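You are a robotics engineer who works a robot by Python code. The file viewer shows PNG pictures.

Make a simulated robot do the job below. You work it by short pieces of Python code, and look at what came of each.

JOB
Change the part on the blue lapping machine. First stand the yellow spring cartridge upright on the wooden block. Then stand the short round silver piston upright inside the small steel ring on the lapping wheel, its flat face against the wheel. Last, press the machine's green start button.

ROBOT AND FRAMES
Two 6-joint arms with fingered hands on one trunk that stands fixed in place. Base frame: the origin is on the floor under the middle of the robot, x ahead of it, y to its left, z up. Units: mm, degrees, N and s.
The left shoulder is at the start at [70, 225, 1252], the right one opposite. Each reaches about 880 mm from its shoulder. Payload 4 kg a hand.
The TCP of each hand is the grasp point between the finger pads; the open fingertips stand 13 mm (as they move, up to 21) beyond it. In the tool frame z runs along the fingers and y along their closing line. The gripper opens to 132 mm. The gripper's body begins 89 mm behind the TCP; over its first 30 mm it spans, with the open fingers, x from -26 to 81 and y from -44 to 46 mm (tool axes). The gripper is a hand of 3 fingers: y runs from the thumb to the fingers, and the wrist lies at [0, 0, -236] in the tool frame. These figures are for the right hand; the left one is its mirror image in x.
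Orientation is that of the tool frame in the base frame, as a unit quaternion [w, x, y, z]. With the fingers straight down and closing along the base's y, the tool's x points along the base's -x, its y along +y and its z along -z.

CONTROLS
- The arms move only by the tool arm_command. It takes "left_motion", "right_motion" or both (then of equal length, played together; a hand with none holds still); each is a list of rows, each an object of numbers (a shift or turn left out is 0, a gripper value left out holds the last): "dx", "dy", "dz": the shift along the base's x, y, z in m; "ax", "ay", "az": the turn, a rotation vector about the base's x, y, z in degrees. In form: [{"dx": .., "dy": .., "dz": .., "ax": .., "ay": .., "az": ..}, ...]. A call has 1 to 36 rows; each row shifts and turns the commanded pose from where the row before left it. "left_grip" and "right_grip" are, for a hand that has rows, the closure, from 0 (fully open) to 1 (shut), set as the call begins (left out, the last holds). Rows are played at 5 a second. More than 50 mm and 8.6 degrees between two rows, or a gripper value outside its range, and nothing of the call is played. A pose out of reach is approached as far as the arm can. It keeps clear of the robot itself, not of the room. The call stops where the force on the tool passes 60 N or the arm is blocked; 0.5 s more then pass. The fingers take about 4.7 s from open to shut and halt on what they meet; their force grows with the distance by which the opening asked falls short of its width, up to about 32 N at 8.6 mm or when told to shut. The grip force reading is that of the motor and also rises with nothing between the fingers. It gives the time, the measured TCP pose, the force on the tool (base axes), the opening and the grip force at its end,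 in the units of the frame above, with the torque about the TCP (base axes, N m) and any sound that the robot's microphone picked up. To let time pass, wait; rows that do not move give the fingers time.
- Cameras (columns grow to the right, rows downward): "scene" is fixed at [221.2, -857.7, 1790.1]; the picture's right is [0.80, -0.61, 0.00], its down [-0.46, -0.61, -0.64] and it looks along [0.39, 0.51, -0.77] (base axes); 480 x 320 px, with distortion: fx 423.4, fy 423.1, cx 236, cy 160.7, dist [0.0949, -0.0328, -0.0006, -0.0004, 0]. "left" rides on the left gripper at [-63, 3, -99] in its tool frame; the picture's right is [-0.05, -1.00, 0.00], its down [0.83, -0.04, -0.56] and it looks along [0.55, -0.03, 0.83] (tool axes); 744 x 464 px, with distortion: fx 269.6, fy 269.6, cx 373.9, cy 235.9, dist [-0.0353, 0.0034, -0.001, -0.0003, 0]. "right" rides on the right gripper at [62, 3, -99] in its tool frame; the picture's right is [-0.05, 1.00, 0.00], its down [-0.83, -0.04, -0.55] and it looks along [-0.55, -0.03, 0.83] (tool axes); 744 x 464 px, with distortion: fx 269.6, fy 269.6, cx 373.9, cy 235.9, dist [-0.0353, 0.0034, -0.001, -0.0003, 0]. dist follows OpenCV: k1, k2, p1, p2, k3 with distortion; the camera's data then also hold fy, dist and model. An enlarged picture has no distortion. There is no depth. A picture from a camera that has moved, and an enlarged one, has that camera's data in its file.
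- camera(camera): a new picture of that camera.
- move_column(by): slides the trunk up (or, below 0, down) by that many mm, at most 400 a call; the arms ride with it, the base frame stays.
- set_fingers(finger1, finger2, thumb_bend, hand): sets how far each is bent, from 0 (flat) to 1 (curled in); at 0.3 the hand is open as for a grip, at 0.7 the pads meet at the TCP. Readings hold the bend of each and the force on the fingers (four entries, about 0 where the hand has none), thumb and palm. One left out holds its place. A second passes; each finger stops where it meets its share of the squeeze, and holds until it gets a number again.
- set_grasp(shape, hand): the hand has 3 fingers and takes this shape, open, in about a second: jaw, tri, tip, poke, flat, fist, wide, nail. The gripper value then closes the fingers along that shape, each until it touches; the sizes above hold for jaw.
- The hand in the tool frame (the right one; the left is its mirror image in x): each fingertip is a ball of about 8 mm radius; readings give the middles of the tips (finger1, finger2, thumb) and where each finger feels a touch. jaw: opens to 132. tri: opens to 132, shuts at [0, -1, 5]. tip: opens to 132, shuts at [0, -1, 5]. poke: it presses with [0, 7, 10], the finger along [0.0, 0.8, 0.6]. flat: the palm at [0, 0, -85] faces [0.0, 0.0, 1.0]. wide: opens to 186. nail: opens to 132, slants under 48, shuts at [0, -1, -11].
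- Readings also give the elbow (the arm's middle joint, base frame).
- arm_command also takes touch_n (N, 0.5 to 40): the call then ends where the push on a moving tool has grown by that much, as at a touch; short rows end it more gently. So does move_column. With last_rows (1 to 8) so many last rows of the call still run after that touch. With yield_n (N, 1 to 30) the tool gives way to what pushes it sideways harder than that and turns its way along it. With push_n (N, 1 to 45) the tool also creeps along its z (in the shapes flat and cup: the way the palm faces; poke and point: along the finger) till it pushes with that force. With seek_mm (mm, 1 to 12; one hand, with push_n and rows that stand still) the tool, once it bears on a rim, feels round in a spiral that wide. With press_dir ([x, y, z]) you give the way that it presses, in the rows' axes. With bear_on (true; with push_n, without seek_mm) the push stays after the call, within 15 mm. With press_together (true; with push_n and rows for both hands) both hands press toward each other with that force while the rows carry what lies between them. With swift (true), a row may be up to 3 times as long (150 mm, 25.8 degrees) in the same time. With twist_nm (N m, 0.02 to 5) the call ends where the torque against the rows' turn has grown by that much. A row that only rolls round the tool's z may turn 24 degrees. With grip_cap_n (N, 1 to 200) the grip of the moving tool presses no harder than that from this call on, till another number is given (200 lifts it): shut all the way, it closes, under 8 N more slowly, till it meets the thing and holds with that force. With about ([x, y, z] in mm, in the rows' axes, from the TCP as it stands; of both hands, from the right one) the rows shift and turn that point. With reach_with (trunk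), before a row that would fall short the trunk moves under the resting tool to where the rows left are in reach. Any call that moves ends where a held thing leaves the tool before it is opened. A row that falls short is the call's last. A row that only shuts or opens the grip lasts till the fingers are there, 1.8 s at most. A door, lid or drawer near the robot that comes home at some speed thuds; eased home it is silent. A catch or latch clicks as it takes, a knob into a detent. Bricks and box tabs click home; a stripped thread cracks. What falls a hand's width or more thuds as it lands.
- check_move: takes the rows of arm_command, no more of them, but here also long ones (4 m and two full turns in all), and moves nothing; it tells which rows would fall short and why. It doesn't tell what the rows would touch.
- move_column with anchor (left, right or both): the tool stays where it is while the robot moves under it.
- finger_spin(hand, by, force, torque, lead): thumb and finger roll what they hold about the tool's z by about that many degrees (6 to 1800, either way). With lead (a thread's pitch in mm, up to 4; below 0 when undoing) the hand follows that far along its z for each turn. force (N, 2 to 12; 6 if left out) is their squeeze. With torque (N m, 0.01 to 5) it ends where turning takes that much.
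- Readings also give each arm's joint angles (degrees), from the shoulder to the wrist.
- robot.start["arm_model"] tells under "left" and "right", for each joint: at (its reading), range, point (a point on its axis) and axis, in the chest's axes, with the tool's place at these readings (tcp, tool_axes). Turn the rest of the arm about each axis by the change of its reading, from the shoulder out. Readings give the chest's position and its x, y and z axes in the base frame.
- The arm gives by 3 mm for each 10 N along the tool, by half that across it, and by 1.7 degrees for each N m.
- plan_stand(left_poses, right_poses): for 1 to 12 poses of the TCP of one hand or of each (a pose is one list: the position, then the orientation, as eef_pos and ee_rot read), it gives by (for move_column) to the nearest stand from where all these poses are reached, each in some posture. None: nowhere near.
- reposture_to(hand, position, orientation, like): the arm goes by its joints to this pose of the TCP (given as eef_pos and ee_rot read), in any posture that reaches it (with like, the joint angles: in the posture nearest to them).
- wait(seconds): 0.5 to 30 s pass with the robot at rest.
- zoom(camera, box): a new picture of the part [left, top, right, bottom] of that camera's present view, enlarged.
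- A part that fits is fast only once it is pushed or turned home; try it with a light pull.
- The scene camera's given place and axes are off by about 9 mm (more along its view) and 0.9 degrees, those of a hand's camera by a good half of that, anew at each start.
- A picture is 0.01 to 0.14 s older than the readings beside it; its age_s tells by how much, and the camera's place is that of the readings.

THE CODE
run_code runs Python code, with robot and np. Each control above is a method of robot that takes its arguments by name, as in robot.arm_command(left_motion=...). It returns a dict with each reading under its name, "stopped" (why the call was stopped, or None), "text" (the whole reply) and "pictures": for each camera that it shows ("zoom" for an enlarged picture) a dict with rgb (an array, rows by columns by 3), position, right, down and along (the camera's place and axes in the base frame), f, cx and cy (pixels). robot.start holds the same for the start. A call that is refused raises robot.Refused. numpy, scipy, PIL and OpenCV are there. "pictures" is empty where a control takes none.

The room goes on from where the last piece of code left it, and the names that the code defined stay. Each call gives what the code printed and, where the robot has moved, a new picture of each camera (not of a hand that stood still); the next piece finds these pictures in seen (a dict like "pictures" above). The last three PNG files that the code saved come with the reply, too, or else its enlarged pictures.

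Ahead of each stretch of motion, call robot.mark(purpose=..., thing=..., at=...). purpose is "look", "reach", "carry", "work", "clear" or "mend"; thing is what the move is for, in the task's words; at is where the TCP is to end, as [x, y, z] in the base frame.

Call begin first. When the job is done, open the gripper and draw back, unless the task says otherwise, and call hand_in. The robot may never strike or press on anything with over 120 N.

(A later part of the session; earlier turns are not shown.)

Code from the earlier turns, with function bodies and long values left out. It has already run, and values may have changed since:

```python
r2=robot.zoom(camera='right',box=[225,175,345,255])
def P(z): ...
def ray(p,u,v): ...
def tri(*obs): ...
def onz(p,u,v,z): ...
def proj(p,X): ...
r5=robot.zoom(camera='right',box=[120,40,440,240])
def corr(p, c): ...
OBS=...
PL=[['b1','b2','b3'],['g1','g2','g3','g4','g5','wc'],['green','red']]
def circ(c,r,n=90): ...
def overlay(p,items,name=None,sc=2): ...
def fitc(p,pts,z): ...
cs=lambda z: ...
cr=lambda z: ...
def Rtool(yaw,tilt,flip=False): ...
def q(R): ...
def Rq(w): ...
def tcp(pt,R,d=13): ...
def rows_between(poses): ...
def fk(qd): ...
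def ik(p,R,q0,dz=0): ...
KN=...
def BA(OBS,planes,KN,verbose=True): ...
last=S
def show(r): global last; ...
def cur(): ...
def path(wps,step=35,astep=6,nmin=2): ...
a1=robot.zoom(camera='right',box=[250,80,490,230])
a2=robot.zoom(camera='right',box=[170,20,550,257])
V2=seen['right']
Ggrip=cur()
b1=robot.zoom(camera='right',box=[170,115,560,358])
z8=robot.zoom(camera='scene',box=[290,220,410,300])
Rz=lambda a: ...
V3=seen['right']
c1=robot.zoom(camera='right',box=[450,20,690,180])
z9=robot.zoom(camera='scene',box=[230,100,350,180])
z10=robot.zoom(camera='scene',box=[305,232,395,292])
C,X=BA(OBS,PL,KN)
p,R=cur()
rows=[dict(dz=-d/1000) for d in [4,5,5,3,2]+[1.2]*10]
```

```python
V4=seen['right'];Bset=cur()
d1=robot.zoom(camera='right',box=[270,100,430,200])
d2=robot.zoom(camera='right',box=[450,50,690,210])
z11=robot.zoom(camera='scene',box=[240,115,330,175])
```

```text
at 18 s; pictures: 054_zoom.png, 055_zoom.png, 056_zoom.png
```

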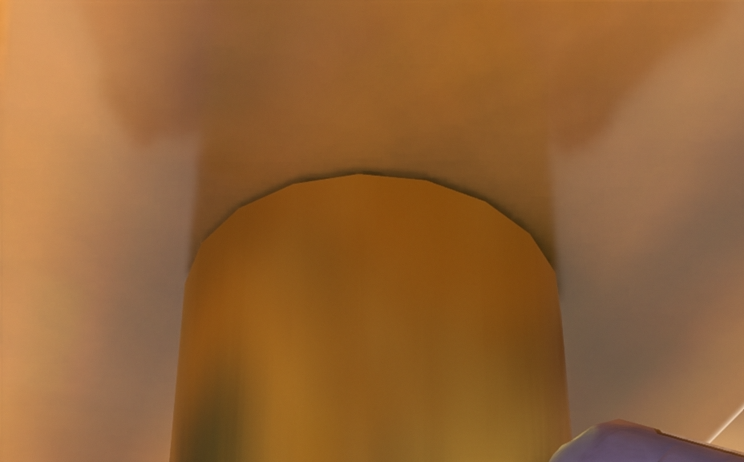

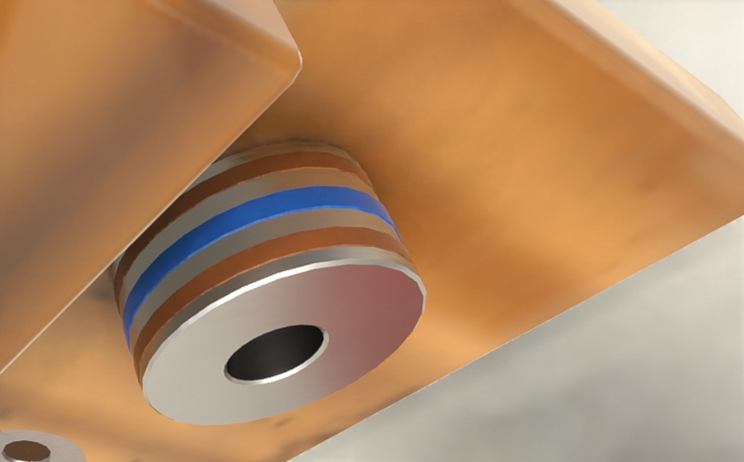

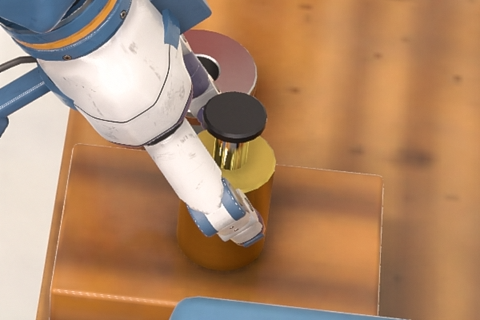

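```python
def ontool(p,u,v,pose,x):
    o,d=ray(p,u,v);o=pose[1].inv().apply(o-pose[0]);d=pose[1].inv().apply(d);return o+d*(x-o[0])/d[0]
print('f1 tip',ontool(cr(b1),447,178,Ggrip,12),'dist joint',ontool(cr(b1),540,176,Ggrip,22),'edge',ontool(cr(b1),580,180,Ggrip,22),'mid',ontool(cr(b1),677,266,Ggrip,23))
print('thumb joint',ontool(cr(b1),178,253,Ggrip,11))
OBS['piston'].append(('r',P(d2),276.5,355))
OBS['g3']=OBS['g3'][:-1]
C,X=BA(OBS,PL,KN,False);print(X['piston'],X['tc'],X['b1'],X['g1'])
pz=X['piston'][2]
print(fitc(cr(d2),[(143,385),(205,424),(426,298),(350,261),(250,283),(330,395)],pz),fitc(cr(c1),[(128,400),(185,441),(392,305),(320,265),(220,292)],pz))
it=[(circ([*X['piston'][:2],z],31.3),c) for z,c in[(pz,(255,0,0)),(pz-38,(0,255,0))]]
overlay(cr(d2),it,'a.png')
for t in (22,24,26,28,30):
    R=Rtool(-1,t);print(t,robot.check_move(right_motion=rows_between([cur(),(tcp([825,-233,892],R,4),R)]))['text'])
```

```text
f1 tip [12.  15.2  6.5] dist joint [ 22.   31.5 -13.3] edge [ 22.   38.7 -15.7] mid [ 23.   43.1 -44.8]
thumb joint [ 11.  -43.2 -18.2]
[ 837.  -234.4  892.9] [ 873.5 -100.7  859.2] [ 736.2 -248.9  909.7] [ 561.2 -632.  1024.2]
(array([ 837.2, -235.1,   32.8]), np.float64(0.7332316877045102)) (array([ 835.7, -234.7,   32.5]), np.float64(0.4159448912110477))
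22 right hand would fall short: row 1 (row 1: the arm is stretched; short by 27.0 mm and 4.0 degrees; no clear posture reaches the last pose from here; it does with the tool turned by [-1.0, -30.0, 0.0] degrees about the base axes; with reach_with the robot looks for a place from which the rows are in reach)
right fingertips at the last pose, as now bent (base frame): [[815.0, -217.0, 885.0], [838.0, -216.0, 894.0], [825.0, -269.0, 890.0]]
24 right hand would fall short: row 1 (row 1: the arm is stretched; short by 17.0 mm and 2.0 degrees; no clear posture reaches the last pose from here; it does with the tool turned by [-1.0, -30.0, 0.0] degrees about the base axes; with reach_with the robot looks for a place from which the rows are in reach)
right fingertips at the last pose, as now bent (base frame): [[815.0, -217.0, 885.0], [838.0, -216.0, 894.0], [825.0, -269.0, 890.0]]
26 right hand would fall short: row 1 (row 1: the arm is stretched; short by 5.0 mm and 1.0 degrees; no clear posture reaches the last pose from here; it does with the tool turned by [-1.0, -30.0, 0.0] degrees about the base axes; with reach_with the robot looks for a place from which the rows are in reach)
right fingertips at the last pose, as now bent (base frame): [[815.0, -217.0, 885.0], [837.0, -216.0, 894.0], [825.0, -269.0, 890.0]]
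28 every row is in reach
right fingertips at the last pose, as now bent (base frame): [[816.0, -217.0, 884.0], [837.0, -216.0, 895.0], [825.0, -269.0, 890.0]]
30 every row is in reach
right fingertips at the last pose, as now bent (base frame): [[816.0, -217.0, 884.0], [837.0, -216.0, 895.0], [825.0, -269.0, 890.0]]
at 18 s; pictures: scene, a.png
```

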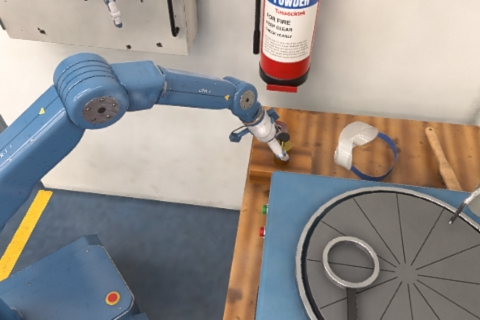

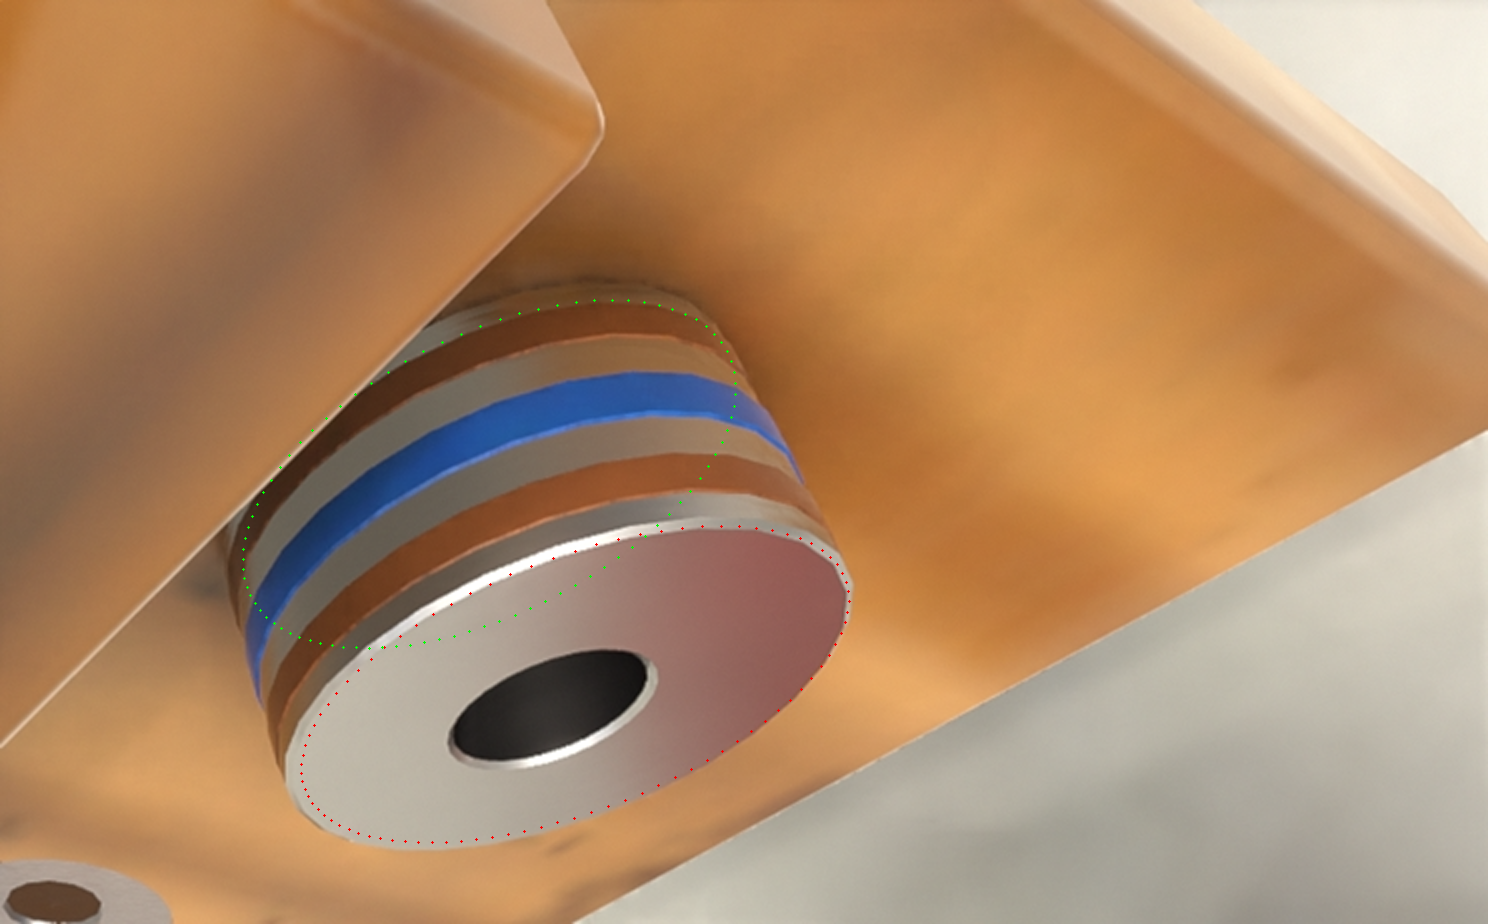

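```python
def BA(OBS,planes,KN,verbose=True,extra=None):
    names=list(OBS);X0=np.array([tri(*[o[1:4] for o in OBS[n]])[0] for n in names])
    key=lambda p:tuple(np.round(p['position'],1))
    vs=sorted({key(o[1]) for n in names for o in OBS[n] if o[0]=='r'});nv=len(vs)
    def un(x): return dict(s=x[:6],r=x[6:12],l=x[12:18]),dict(zip(vs,x[18:18+6*nv].reshape(-1,6))),dict(zip(names,x[18+6*nv:].reshape(-1,3)))
    def cam(o,C,D,cache,known=False):
        k=(id(o[1]),known)
        if k not in cache: cache[k]=corr(o[1],C[o[0]]+(D[key(o[1])] if o[0]=='r' and not known else 0))
        return cache[k]
    def res(x):
        C,D,X=un(x);r=[];cache={}
        for n in names:
            for o in OBS[n]:
                p=cam(o,C,D,cache);sig=max(1.0,p['f']/1000)*(o[4] if len(o)>4 else 1)
                r+=list((proj(p,X[n])[0]-o[2:4])/sig)
        for o in KN:
            p=cam(o,C,D,cache,True);sig=1.0*p['f']/np.linalg.norm(o[4]-o[1]['position'])
            r+=list((proj(p,o[4])[0]-o[2:4])/sig)
        r+=list(C['s']/[.55,.55,.55,5,5,8])+list(C['r']/[.35,.35,.35,3,3,4])+list(C['l']/[.35,.35,.35,3,3,4])
        for v in vs: r+=list(D[v]/[.1,.1,.1,.5,.5,.5])
        for pl in planes:
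            z=np.array([X[n][2] for n in pl]);r+=list((z-z.mean())/0.3)
        if extra: r+=list(extra(X))
        return np.array(r)
    x=np.r_[np.zeros(18+6*nv),X0.ravel()]
    for it in range(4):
        r0=res(x);J=np.stack([(res(x+1e-3*e)-r0)/1e-3 for e in np.eye(len(x))],1)
        dx=np.linalg.lstsq(J,-r0,rcond=None)[0];x=x+dx
    C,D,X=un(x);sd=np.sqrt(np.diag(np.linalg.inv(J.T@J)))[18+6*nv:].reshape(-1,3)
    print('chi2',(res(x)**2).sum().round(1),'dof',len(r0)-len(x),'last step',np.abs(dx).max().round(3))
    if verbose:
        for k in C: print(k,np.round(C[k],2).tolist())
        for i,n in enumerate(names): print(n,X[n],sd[i],[ (proj(cam(o,C,D,{}),X[n])[0]-o[2:4]).round(1).tolist() for o in OBS[n]])
        print([(proj(corr(o[1],C[o[0]]),o[4])[0]-o[2:4]).round(1).tolist() for o in KN])
    return C,X
KN.append(('r',P(b1),447,177,Ggrip[0]+Ggrip[1].apply([12,17.1,4.3])))
ex=lambda X:[(X['g1'][2]-X['b1'][2]-109.5)/1.5,(X['cap'][2]-X['cap2'][2])/0.7]
C,X=BA(OBS,PL,KN,True,ex)
```

```text
chi2 41.8 dof 73 last step 0.0
s [-0.32, -0.52, -0.26, -3.35, -5.19, 8.04]
r [-0.13, 0.62, 0.36, -1.1, -4.57, -3.54]
l [-0.15, -0.14, 0.12, -0.03, 1.08, 1.81]
piston [ 827.  -233.7  899.7] [2.4 1.  1.8] [[0.7, 2.2], [1.1, -0.0], [-0.1, 0.1], [0.1, -0.0]]
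cap [ 597.1 -668.2 1120.2] [1.  0.8 0.9] [[-1.3, 0.6], [-0.0, 0.0], [0.2, 0.9]]
shoulder [ 597.1 -668.2 1089.7] [1.2 0.8 1.3] [[-0.4, -0.1], [-0.3, 0.5], [-0.1, -0.5]]
b1 [ 726.7 -250.2  920.6] [1.5 1.  1.7] [[0.3, -0.9], [1.3, 0.2], [-1.3, -0.5]]
b2 [ 838.9 -360.9  920.6] [2.  1.1 1.8] [[-0.8, 0.3], [-0.2, 0.5]]
b3 [ 658.1 -318.8  920.6] [1.5 1.1 1.8] [[-1.3, 0.9], [-0.1, 0.9]]
tc [868.4 -95.6 861. ] [3.3 2.8 3.7] [[0.9, 0.6], [0.4, -0.5], [0.2, 0.5]]
green [ 598.5 -444.8  943.3] [1.4 0.9 2.4] [[0.6, -0.5], [0.2, 0.0], [0.1, 0.3]]
red [ 556.5 -487.2  943.3] [1.3 0.9 2.4] [[1.0, -0.3], [0.1, -0.8], [-0.1, -0.2]]
g1 [ 556.6 -627.3 1030.6] [0.9 0.7 1.2] [[-0.6, 0.3], [-0.7, -0.0], [-0.1, 0.0], [0.5, 0.0]]
g2 [ 638.5 -580.4 1030.7] [1.1 0.7 1.2] [[0.8, 0.5], [-0.1, 0.5], [0.7, -0.8], [-0.7, 0.4]]
g3 [ 733.5 -580.9 1030.6] [1.5 0.8 1.2] [[-0.4, 0.1], [-1.2, 0.5], [0.4, -0.2]]
g4 [ 814.6 -628.1 1030.6] [1.8 1.1 1.2] [[-0.3, -0.6], [-0.6, -0.0]]
g5 [ 859.3 -710.1 1030.6] [2.  1.2 1.2] [[0.6, -0.7], [0.6, -1.1], [-0.4, 0.3]]
brush [1171.3 -495.9  895.2] [6.6 1.9 5.6] [[-0.0, 0.0], [0.0, 0.0]]
g0 [ 509.5 -708.6 1030.6] [0.9 1.  1.2] [[0.1, 0.2], [-0.0, -0.1], [-0.1, -0.4]]
cap2 [ 591.7 -676.  1120.9] [1.1 0.9 0.9] [[0.1, -0.2], [-0.2, -1.1]]
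cap3 [ 748.  -341.4 1033.8] [1.4 0.9 0.9] [[-0.0, -0.2], [-0.0, -0.0]]
[[-1.1, 0.0], [0.6, -0.7], [1.5, 0.2], [-2.4, -1.6], [-0.2, 0.5], [6.5, 2.1]]
at 18 s; pictures: none, as the robot has not moved
```

```python
p,R=cur()
Rp=Rtool(-2,30);GP=tcp([827,-233.7,889.5],Rp,4)+Rp.apply([0,2,0]);print(GP)
up=p+[-14,5,72]
robot.mark(purpose='clear',thing='yellow spring cartridge',at=[float(v) for v in up])
show(robot.arm_command(right_motion=[dict(dx=0)],right_grip=0.27))
if last['right_opening']>75:
    rows=path([(p+[-6,2,35],R),(up,R),(np.array([755,-270,1040]),Rtool(-10,30)),(GP+[-30,0,110],Rp),(GP+[-8,0,42],Rp)],step=28)
    ck=robot.check_move(right_motion=rows)['text'];print(len(rows),ck)
    if ck.startswith('every row'):
        robot.mark(purpose='reach',thing='short round silver piston',at=[float(v) for v in GP])
        show(robot.arm_command(right_motion=rows))
```

```text
[ 825.1 -231.6  893. ]
t 19.4 stopped None pos [746.8, -332.5, 966.3] tilt 30.0 yaw -19.9 yz -0.0
   force [0.2, -0.9, 0.2]
   torque [0.01, 0.0, 0.02]
   opening 96.5
   grip_force 0.1
   finger forces [0.1, 0.0, 0.1, 0.0, 0.0, 0.0]
   fingertips [[12.5, 54.7, 5.0], [-12.2, 56.6, 4.8], [0.2, -56.9, 3.7]]
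   joint angles [131.8, 8.6, 0.0, 73.2, -24.0, -29.6, -60.0]
  > right_mean force: [-0.14, 0.13, -0.13]
  > right joints allow a turn about the tool's z of: [230.0, -110.0]
  > trunk travel left (down, up): [-665.0, 175.0]
  > chest position: [22.8, 1.4, 1131.4]
13 every row is in reach
right fingertips at the last pose, as now bent (base frame): [[812.0, -176.0, 923.0], [833.0, -175.0, 935.0], [818.0, -288.0, 930.0]]
t 22.4 stopped None pos [817.6, -230.6, 933.2] tilt 29.9 yaw -2.1 yz -0.2
   force [-0.1, 0.5, 0.5]
   torque [0.02, 0.02, 0.02]
   opening 96.6
   grip_force 0.0
   finger forces [0.0, 0.1, 0.0, 0.0, 0.0, 0.0]
   fingertips [[12.5, 54.7, 5.0], [-12.2, 56.6, 4.8], [0.2, -56.9, 3.7]]
   joint angles [116.3, 0.2, 0.0, 49.3, -1.9, -35.9, -86.9]
  > right joints allow a turn about the tool's z of: [260.0, -80.0]
  > trunk travel left (down, up): [-665.0, 175.0]
  > chest position: [22.9, 1.4, 1131.4]
at 22 s; pictures: scene, right
```

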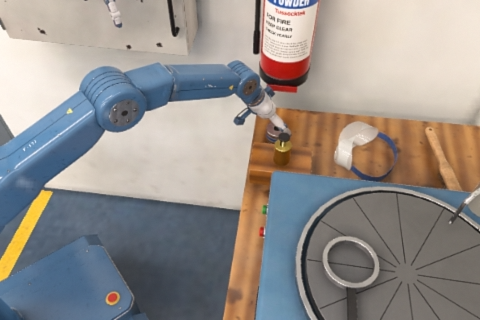

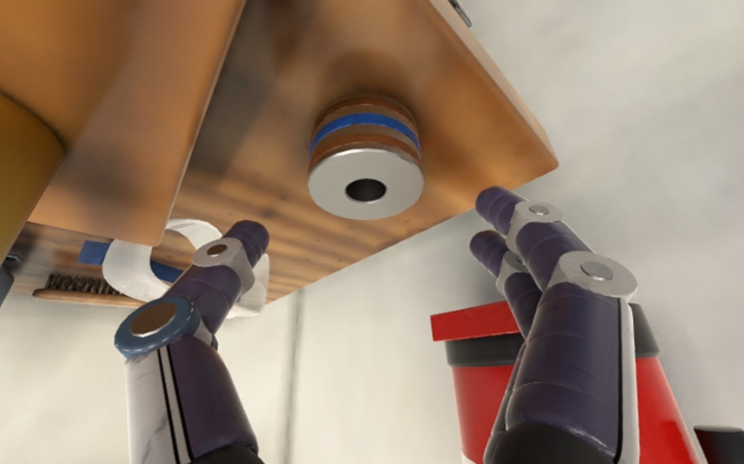

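```python
V5=seen['right']
e1=robot.zoom(camera='right',box=[245,82,485,232])
it=[(circ([*X['piston'][:2],z],r),c) for z,r,c in[(899.7,31.5,(255,0,0)),(899.7,10.5,(255,0,0)),(859.7,31.5,(0,255,0))]]
overlay(cr(e1),it,'a.png')
print(proj(cr(e1),X['piston']))
```

```text
[[378.2 334.2]]
at 22 s; pictures: a.png
```

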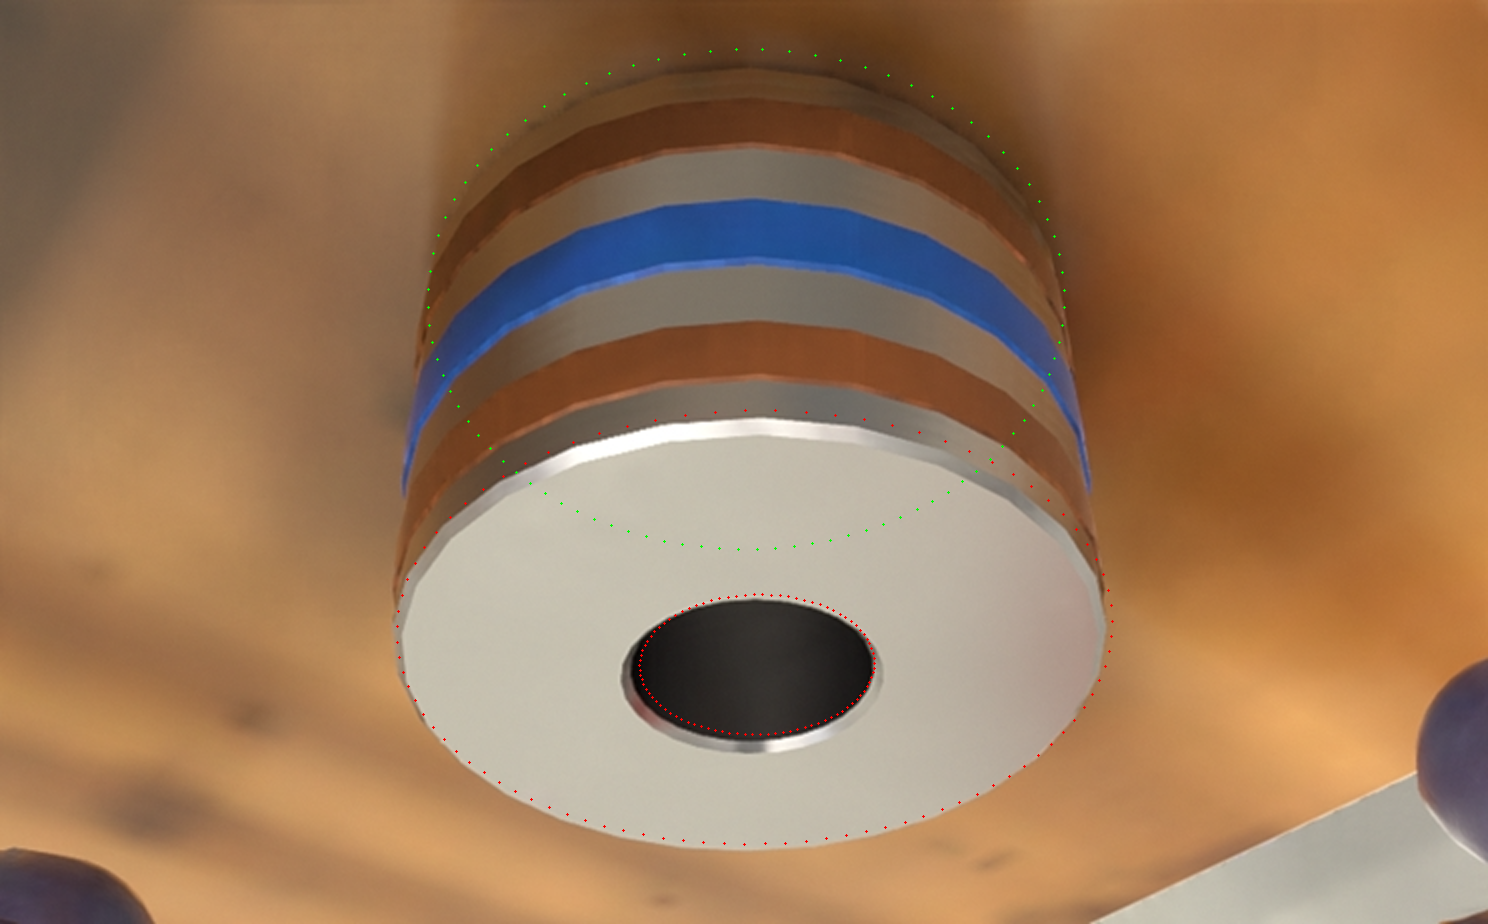

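```python
GP=tcp([827.3,-234,890.5],Rp,4)+Rp.apply([0,3,0]);print(GP)
robot.mark(purpose='reach',thing='short round silver piston',at=[float(v) for v in GP])
show(robot.arm_command(right_motion=path([(GP,Rp)],step=12)))
err=cur()[0]-GP;print('err',err)
if last['stopped'] is None and abs(err[2])<1.3 and abs(err[0])<2:
    show(robot.arm_command(right_motion=[dict(dx=0)],right_grip=1.0,grip_cap_n=28))
```

```text
[ 825.4 -230.9  894. ]
t 24.1 stopped None pos [824.5, -230.6, 895.8] tilt 29.9 yaw -2.1 yz -0.2
   force [-0.6, -0.2, 0.0]
   torque [0.02, 0.01, 0.0]
   opening 96.6
   grip_force 0.1
   finger forces [0.0, 0.0, 0.0, 0.0, 0.1, 0.0]
   fingertips [[12.5, 54.7, 5.0], [-12.2, 56.6, 4.8], [0.2, -56.9, 3.7]]
   joint angles [109.9, 0.1, 0.0, 43.7, -1.9, -35.2, -86.9]
  > right joints allow a turn about the tool's z of: [260.0, -80.0]
  > trunk travel left (down, up): [-665.0, 175.0]
  > chest position: [22.9, 1.4, 1131.4]
err [-0.9  0.3  1.8]
at 24 s; pictures: scene, right
```

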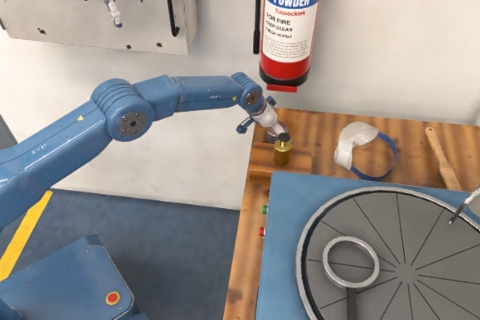

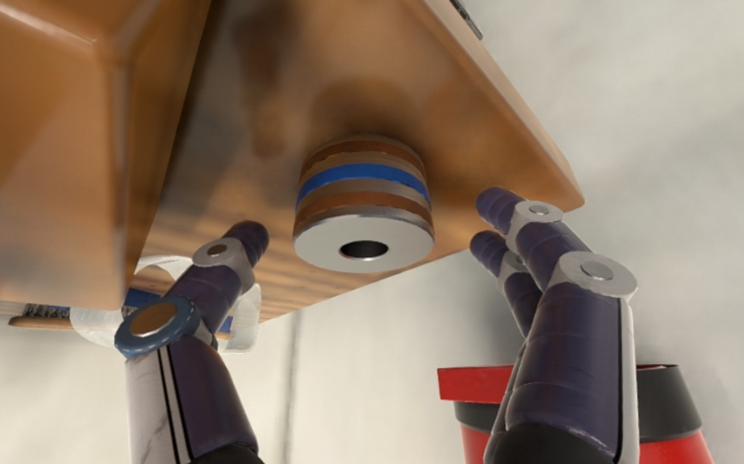

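```python
V6=seen['right']
f1=robot.zoom(camera='right',box=[215,110,525,303])
OBS['piston'].append(('r',P(e1),376,336.5))
OBS['piston'].append(('r',V6,364.3,250,0.6))
p,R=cur()
KN+= [('r',V6,494.5,205,p+R.apply([12.3,55.3,5])),('r',V6,485.5,246,p+R.apply([-12.2,56.3,4.8])),('r',V6,250.5,237,p+R.apply([0,-56.9,3.8]))]
C,X=BA(OBS,PL,KN,False,ex);print(C['r'].round(2).tolist(),X['piston'],X['g1'],X['green']);print(p+R.apply(last['right_fingertips']))
it=[(circ([*X['piston'][:2],X['piston'][2]+z],r),c) for z,r,c in[(0,31.3,(255,0,0)),(0,10.5,(255,0,0)),(-38,31.5,(0,255,0))]]
def ball(pc,c,r=8,n=30):
    d=c-pc['position'];d/=np.linalg.norm(d);a=np.cross(d,[0,0,1]);a/=np.linalg.norm(a);b=np.cross(d,a);t=np.linspace(0,6.283,n)
    return c+r*(np.outer(np.cos(t),a)+np.outer(np.sin(t),b))
it+=[(ball(cr(f1),c),(255,255,0)) for c in p+R.apply(last['right_fingertips'])]
overlay(cr(f1),it,'a.png')
```

```text
chi2 65.0 dof 83 last step 0.0
[-0.13, 0.58, 0.26, -0.02, -3.9, -4.2] [ 825.8 -233.5  901.2] [ 556.8 -626.6 1031.5] [ 598.6 -444.2  943.9]
[[ 818.1 -175.7  885.1]
 [ 839.5 -174.5  897.6]
 [ 824.1 -287.5  892.7]]
at 24 s; pictures: a.png
```

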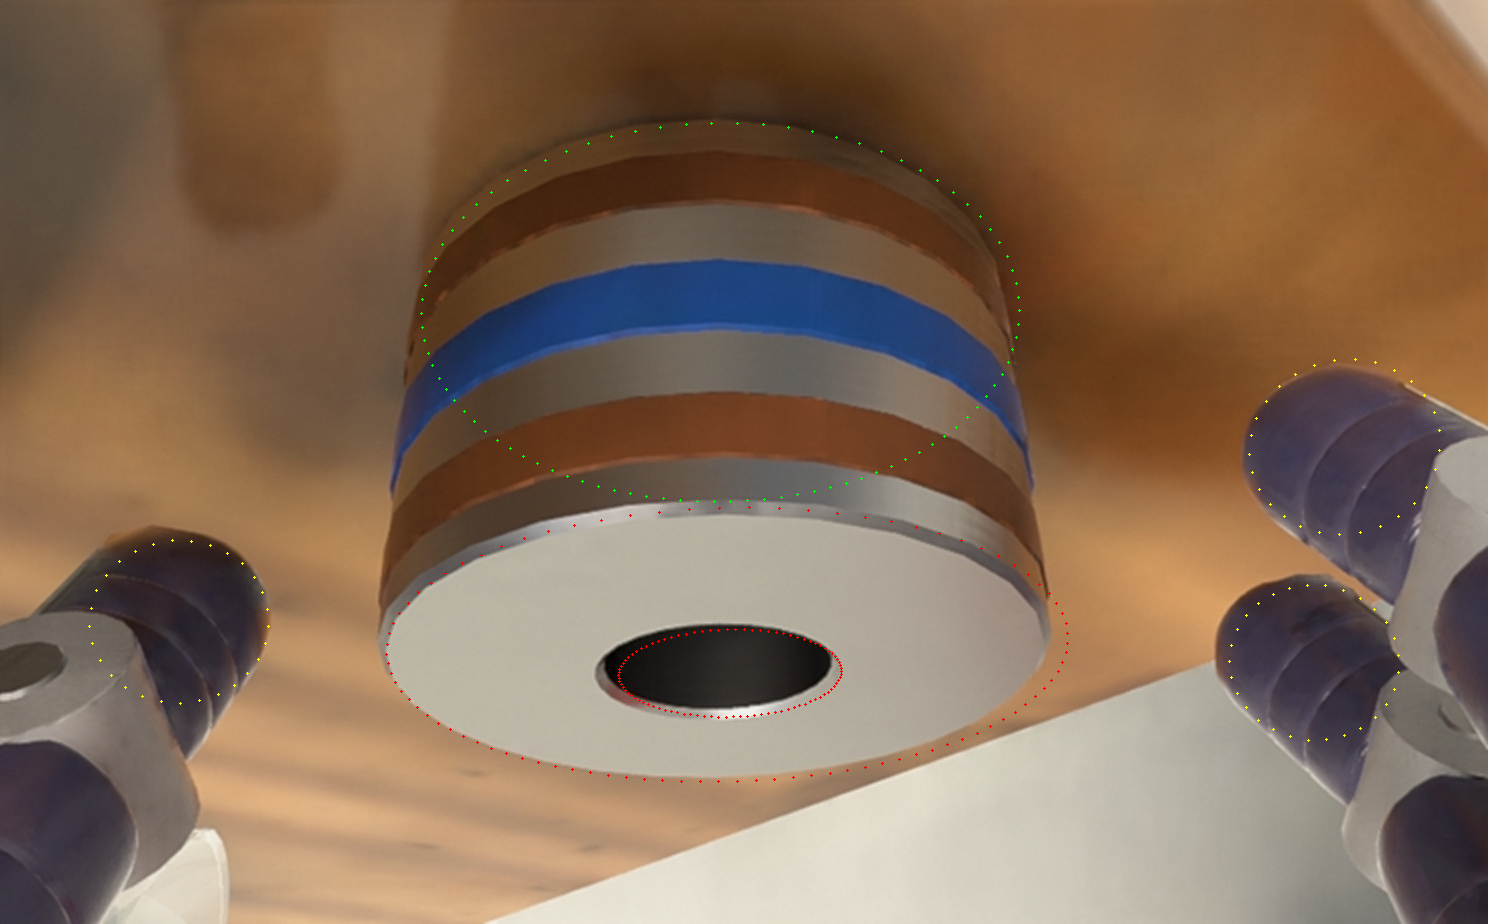

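```python
show(robot.arm_command(right_motion=[dict(dz=-0.0013)]+[dict(dx=0)]*7,right_grip=1.0,grip_cap_n=28))
```

```text
t 26.2 stopped None pos [825.8, -231.9, 893.2] tilt 29.8 yaw -2.0 yz 0.1
   force [-0.6, -0.6, 1.2]
   torque [-0.04, -0.02, -0.01]
   opening 55.6
   grip_force 27.9
   finger forces [5.9, 6.4, 0.0, 0.0, 12.7, 0.1]
   fingertips [[12.6, 34.4, 5.3], [-11.8, 32.6, 4.6], [0.2, -38.7, 4.2]]
   joint angles [109.4, 0.2, 0.0, 42.9, -1.6, -35.8, -87.2]
  > right_mean force: [0.05, -0.07, 0.09]
  > right_touch: [[9.0, 28.6, 5.9], [-10.3, 28.1, 3.6], [0.3, -33.3, 4.4]]
  > right joints allow a turn about the tool's z of: [260.0, -80.0]
  > trunk travel left (down, up): [-665.0, 175.0]
  > chest position: [23.0, 1.3, 1131.4]
at 26 s; pictures: scene, right
```

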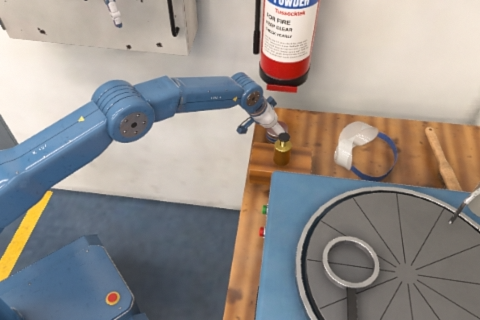

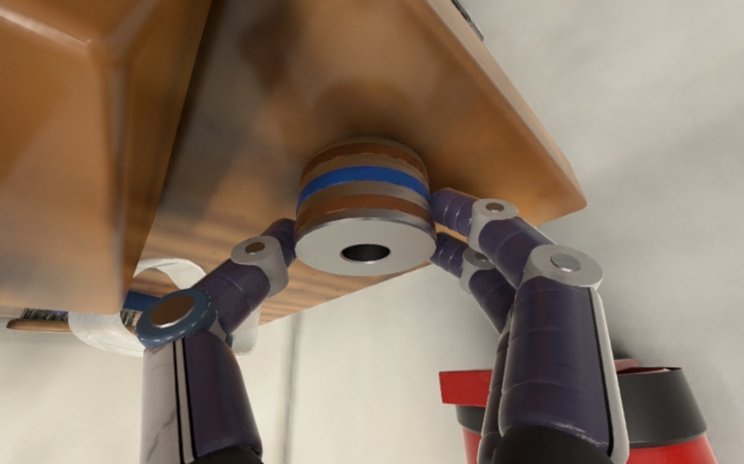

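```python
Pgrip=cur();V7=seen['right']
p,R=cur()
robot.mark(purpose='carry',thing='short round silver piston',at=[612.,-686.,1062.])
rows=[dict(dx=0)]*2+[dict(dz=d/1000,dx=-d/1000*0.08) for d in (3,5,8,10,12,12,10)]
show(robot.arm_command(right_motion=rows))
```

```text
t 29.3 stopped None pos [823.5, -233.2, 952.8] tilt 29.7 yaw -2.0 yz 0.1
   force [0.5, -0.7, -7.4]
   torque [0.01, 0.03, -0.04]
   opening 54.0
   grip_force 28.3
   finger forces [12.4, 14.5, 0.0, 0.0, 27.0, 0.0]
   fingertips [[12.3, 33.6, 4.9], [-11.8, 32.6, 4.6], [0.1, -38.5, 4.1]]
   joint angles [116.3, 0.3, 0.0, 45.4, -1.5, -40.1, -87.4]
  > right_touch: [[9.5, 29.2, 6.2], [-10.2, 28.3, 4.1], [-0.5, -31.8, 3.7]]
  > right joints allow a turn about the tool's z of: [260.0, -80.0]
  > trunk travel left (down, up): [-665.0, 175.0]
  > chest position: [22.8, 0.2, 1133.1]
at 29 s; pictures: scene, right
```

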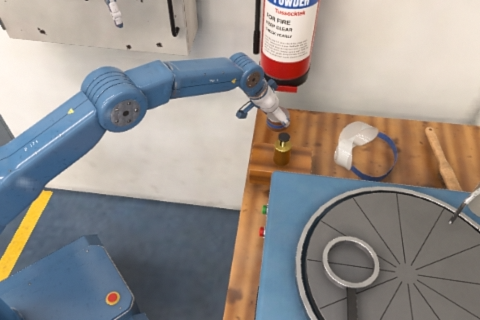

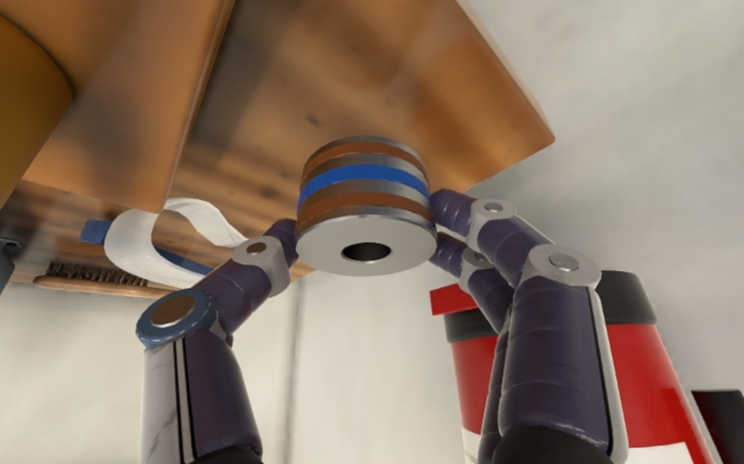

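```python
for z in (1045,1046.5,1048):
    print(z,fitc(cr(r2),[(245,218),(350,136),(491,260),(390,349)],z)[0],fitc(cs(z10),[(123,135),(225,45),(369,185),(265,270)],z)[0],fitc(cr(a1),[(209,210),(365,108),(518,205),(287,309),(472,301)],z)[0])
offP=Pgrip[1].inv().apply(np.array([825.8,-234.2,863])-Pgrip[0]);print(offP)
Rr=Rz(-33)*Pgrip[1]
ringc=np.array([612.8,-683.3,1031.5])
T=ringc+Rr.apply([0,-5,0])-Rr.apply(offP);print(T)
p,R=cur()
rows=path([(p+[-8,0,60],R),(np.array([795,-255,1080]),Rz(-3)*R),(np.array([750,-370,1112]),Rz(-12)*R),(T+[28,68,50],Rz(5)*Rr),(T+[0,0,34],Rr)],step=30)
ck=robot.check_move(right_motion=rows)['text'];print(len(rows),ck)
if ck.startswith('every row'):
    robot.mark(purpose='carry',thing='short round silver piston',at=[float(v) for v in T])
    show(robot.arm_command(right_motion=rows))
```

```text
1045 [ 614.6 -683.3   43.6] [ 615.2 -680.3   43.2] [ 616.  -684.5   43.7]
1046.5 [ 613.8 -682.7   43.5] [ 614.4 -680.6   43.1] [ 614.7 -683.6   43.3]
1048 [ 613.  -682.1   43.3] [ 613.6 -681.    43. ] [ 613.4 -682.6   42.9]
[14.9 -2.3 26.2]
[ 611.2 -685.5 1061.7]
23 every row is in reach
right fingertips at the last pose, as now bent (base frame): [[621.0, -652.0, 1085.0], [638.0, -664.0, 1098.0], [589.0, -716.0, 1092.0]]
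t 34.5 stopped None pos [607.8, -684.4, 1095.3] tilt 29.8 yaw -35.1 yz -0.1
   force [0.4, 0.2, -8.9]
   torque [-0.07, 0.0, 0.01]
   opening 54.0
   grip_force 27.8
   finger forces [12.5, 14.6, 0.0, 0.0, 27.1, 0.0]
   fingertips [[12.3, 33.6, 4.9], [-11.8, 32.6, 4.6], [0.1, -38.5, 4.1]]
   joint angles [149.6, 46.9, 0.0, 53.7, -44.2, -56.2, -78.7]
  > right_touch: [[8.9, 29.4, 6.5], [-10.1, 28.0, 3.9], [-0.2, -32.0, 4.0]]
  > right joints allow a turn about the tool's z of: [250.0, -90.0]
  > trunk travel left (down, up): [-665.0, 175.0]
  > chest position: [22.2, -0.7, 1131.7]
at 35 s; pictures: scene, right
```

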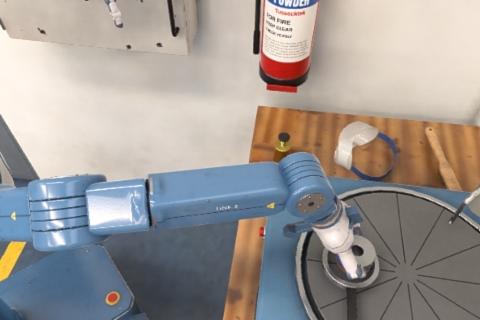

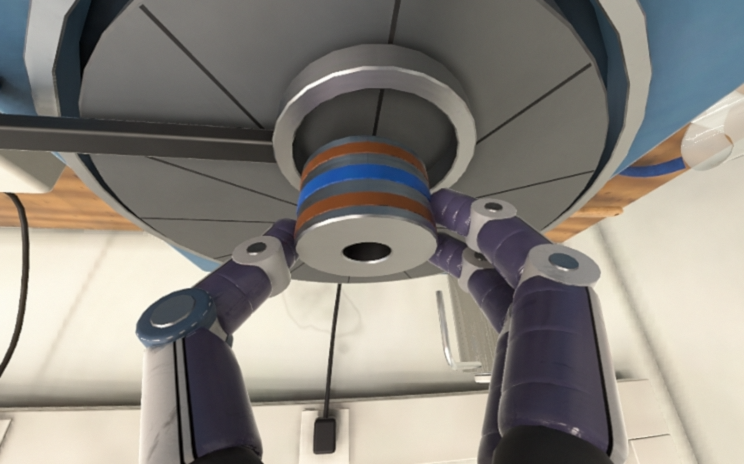

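```python
V8=seen['right'];p,R=cur()
g1=robot.zoom(camera='right',box=[165,30,575,285])
z12=robot.zoom(camera='scene',box=[300,222,405,292])
pb=p+R.apply(offP);print(pb,R.apply(Pgrip[1].inv().apply([0,0,1]))*57.3)
it=[(circ(pb+[0,0,z],r),(0,255,255)) for z,r in((0,31.5),(38,31.3),(38,10.5))]+[(circ([613.3,-682,1048],r),(255,0,0)) for r in (43.1,51.8)]+[(circ([613.3,-682,1031.5],51.8),(0,255,0))]
overlay(cr(g1),it,'a.png');overlay(cs(z12),it,'b.png',2)
```

```text
[ 606.5 -686.4 1065.1] [ 0.1  0.1 57.3]
at 35 s; pictures: a.png, b.png
```

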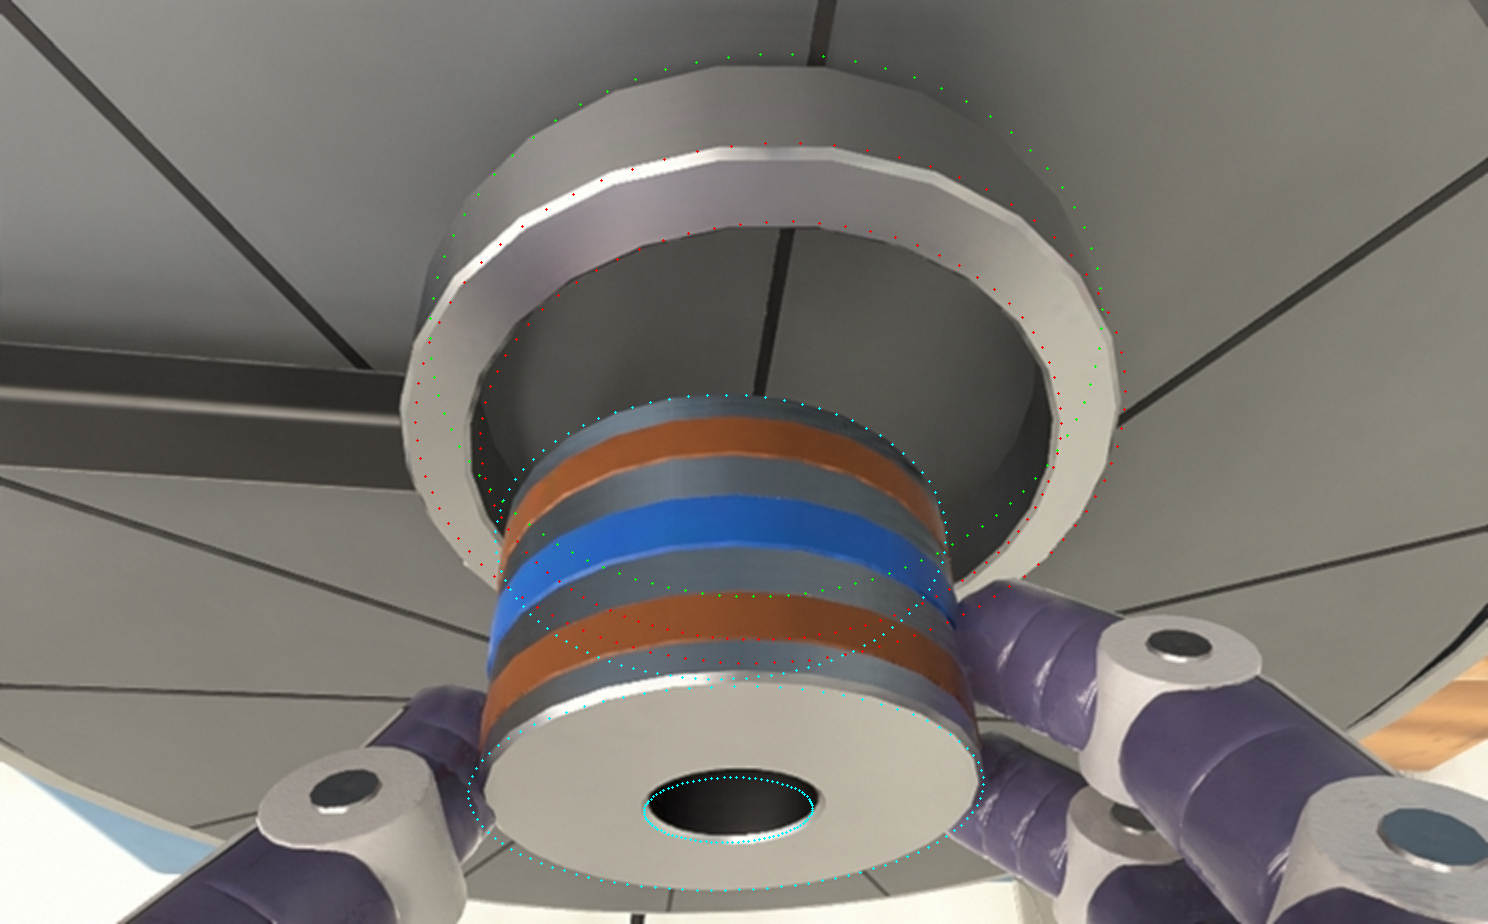

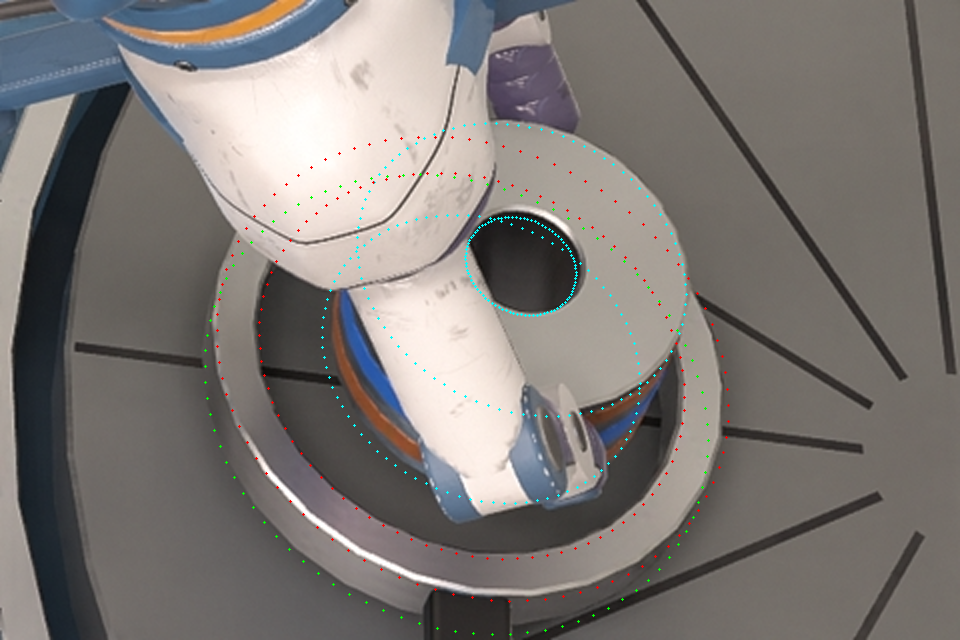

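```python
robot.mark(purpose='carry',thing='short round silver piston',at=[611.4,-686.9,1062.])
rows=[dict(dx=0.0012,dy=-0.0008,dz=-d/1000) for d in (4,5,5)]+[dict(dz=-d/1000) for d in [5,4,3,2]+[1.2]*10]
show(robot.arm_command(right_motion=rows,touch_n=6))
g2=robot.zoom(camera='right',box=[195,90,555,314])
z13=robot.zoom(camera='scene',box=[300,222,405,292])
```

```text
t 38.0 stopped stopped in row 15 (right hand): the force on the tool changed by as much as was asked; the commanded pose now lies on the row's line, as far along as the tool got pos [612.0, -685.8, 1063.3] tilt 29.7 yaw -35.1 yz -0.2
   force [1.2, -0.1, -5.2]
   torque [-0.03, 0.02, 0.01]
   opening 54.0
   grip_force 27.6
   finger forces [12.7, 14.9, 0.0, 0.1, 29.6, 0.1]
   fingertips [[12.3, 33.6, 4.9], [-11.8, 32.6, 4.6], [0.1, -38.5, 4.1]]
   joint angles [147.6, 48.2, 0.0, 55.9, -45.4, -52.4, -77.3]
  > right_touch: [[8.8, 29.4, 6.3], [-10.2, 27.6, 4.5], [0.6, -33.2, 3.8]]
  > right joints allow a turn about the tool's z of: [250.0, -90.0]
  > trunk travel left (down, up): [-665.0, 175.0]
  > chest position: [22.1, -2.3, 1131.1]
  > stopped in row 15 (right hand): the force on the tool changed by as much as was asked; the commanded pose now lies on the row's line, as far along as the tool got
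at 38 s; pictures: scene, right, 081_zoom.png, 082_zoom.png
```

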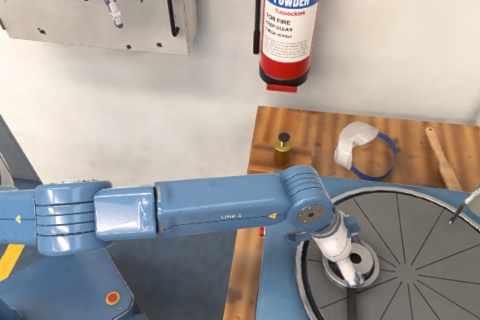

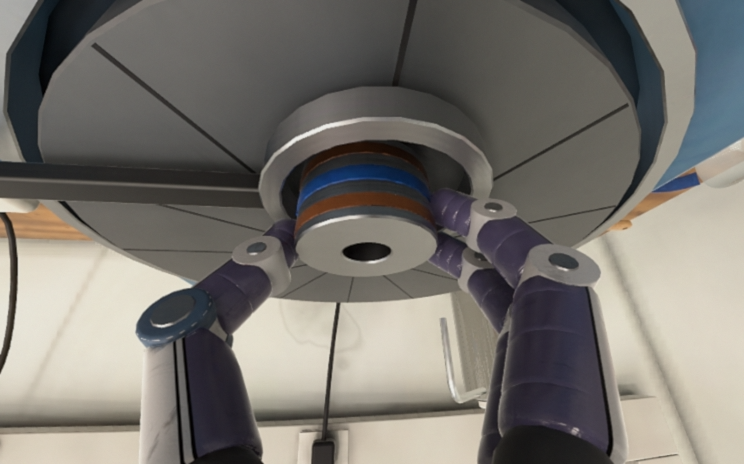

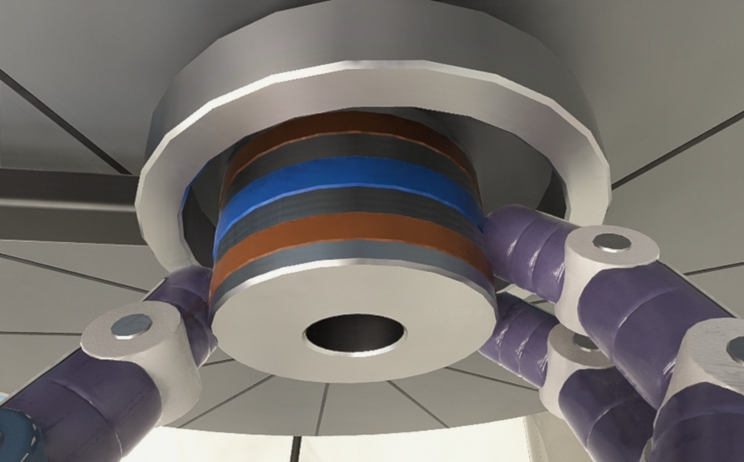

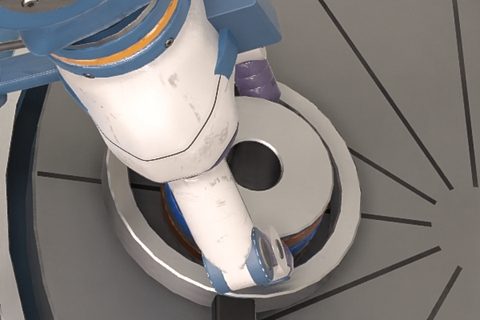

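```python
Pset=cur()
robot.mark(purpose='clear',thing='short round silver piston',at=[590.,-665.,1125.])
show(robot.arm_command(right_motion=[dict(dx=0)]*2,right_grip=0.52))
```

```text
t 40.2 stopped None pos [611.7, -685.3, 1063.3] tilt 29.8 yaw -35.1 yz -0.2
   force [-1.2, -1.9, 1.6]
   torque [-0.05, 0.01, 0.01]
   opening 62.0
   grip_force 0.1
   finger forces [2.2, 0.1, 0.0, 0.0, 1.0, 0.0]
   fingertips [[12.5, 37.7, 4.3], [-11.7, 39.1, 4.5], [0.0, -41.0, 4.2]]
   joint angles [147.2, 48.1, 0.0, 55.7, -45.1, -52.2, -77.5]
  > right_mean force: [-0.1, -0.62, -0.65]
  > right_touch: [[15.5, 45.2, 8.8], -, [4.0, -41.0, 11.5]]
  > right joints allow a turn about the tool's z of: [250.0, -90.0]
  > trunk travel left (down, up): [-665.0, 175.0]
  > chest position: [20.3, -0.4, 1132.6]
at 40 s; pictures: scene, right
```

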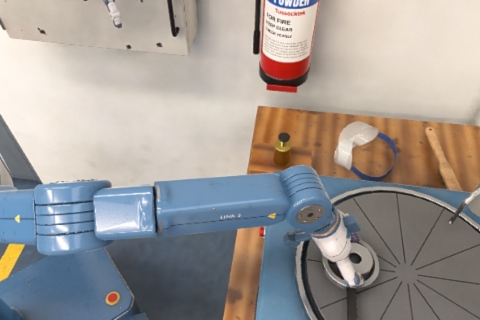

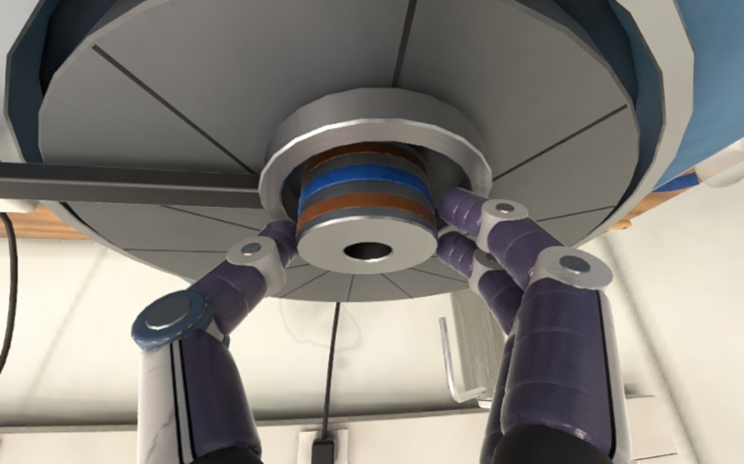

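```python
p,R=cur()
robot.mark(purpose='clear',thing='short round silver piston',at=[float(p[0]-10),float(p[1]+14),float(p[2]+62)])
rows=[dict(dz=0.003),dict(dz=0.007),dict(dz=0.012),dict(dz=0.016,dx=-0.002,dy=0.003),dict(dz=0.015,dx=-0.005,dy=0.007),dict(dz=0.009,dx=-0.003,dy=0.004)]
show(robot.arm_command(right_motion=rows,right_grip=0.48))
if last['stopped'] is None:
    robot.mark(purpose='reach',thing='green start button',at=[570.,-416.,948.])
    show(robot.set_grasp(shape='poke',hand='right'));print(last['right_bend'])
z14=robot.zoom(camera='scene',box=[270,190,420,290])
```

```text
t 41.9 stopped None pos [602.0, -670.1, 1123.8] tilt 30.0 yaw -35.0 yz 0.1
   force [0.1, -0.3, -0.9]
   torque [0.01, 0.0, -0.01]
   opening 68.6
   grip_force 0.0
   finger forces [0.0, 0.0, 0.0, 0.0, 0.0, 0.1]
   fingertips [[11.8, 43.0, 4.8], [-12.5, 41.9, 3.8], [-0.7, -43.1, 4.0]]
   joint angles [153.5, 45.7, 0.0, 55.4, -45.9, -58.9, -77.0]
  > right joints allow a turn about the tool's z of: [250.0, -90.0]
  > trunk travel left (down, up): [-665.0, 175.0]
  > chest position: [20.8, -0.4, 1132.5]
t 43.5 stopped None pos [602.0, -670.2, 1123.5] tilt 30.0 yaw -35.1 yz -0.1
   force [0.2, -0.6, 0.7]
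   torque [0.01, 0.01, -0.02]
   opening 0.0
   grip_force 0.1
   finger forces [0.0, 0.1, 0.0, 0.0, 0.1, 0.0]
   fingertips [[12.0, 16.0, -19.3], [-12.3, 16.3, -19.3], [-0.2, 26.1, -15.2]]
   joint angles [153.5, 45.7, 0.0, 55.3, -45.9, -59.0, -77.0]
  > trunk travel left (down, up): [-665.0, 175.0]
  > chest position: [21.8, -0.1, 1130.9]
[0.73, 0.73, 1.0]
at 44 s; pictures: scene, right, 088_zoom.png
```

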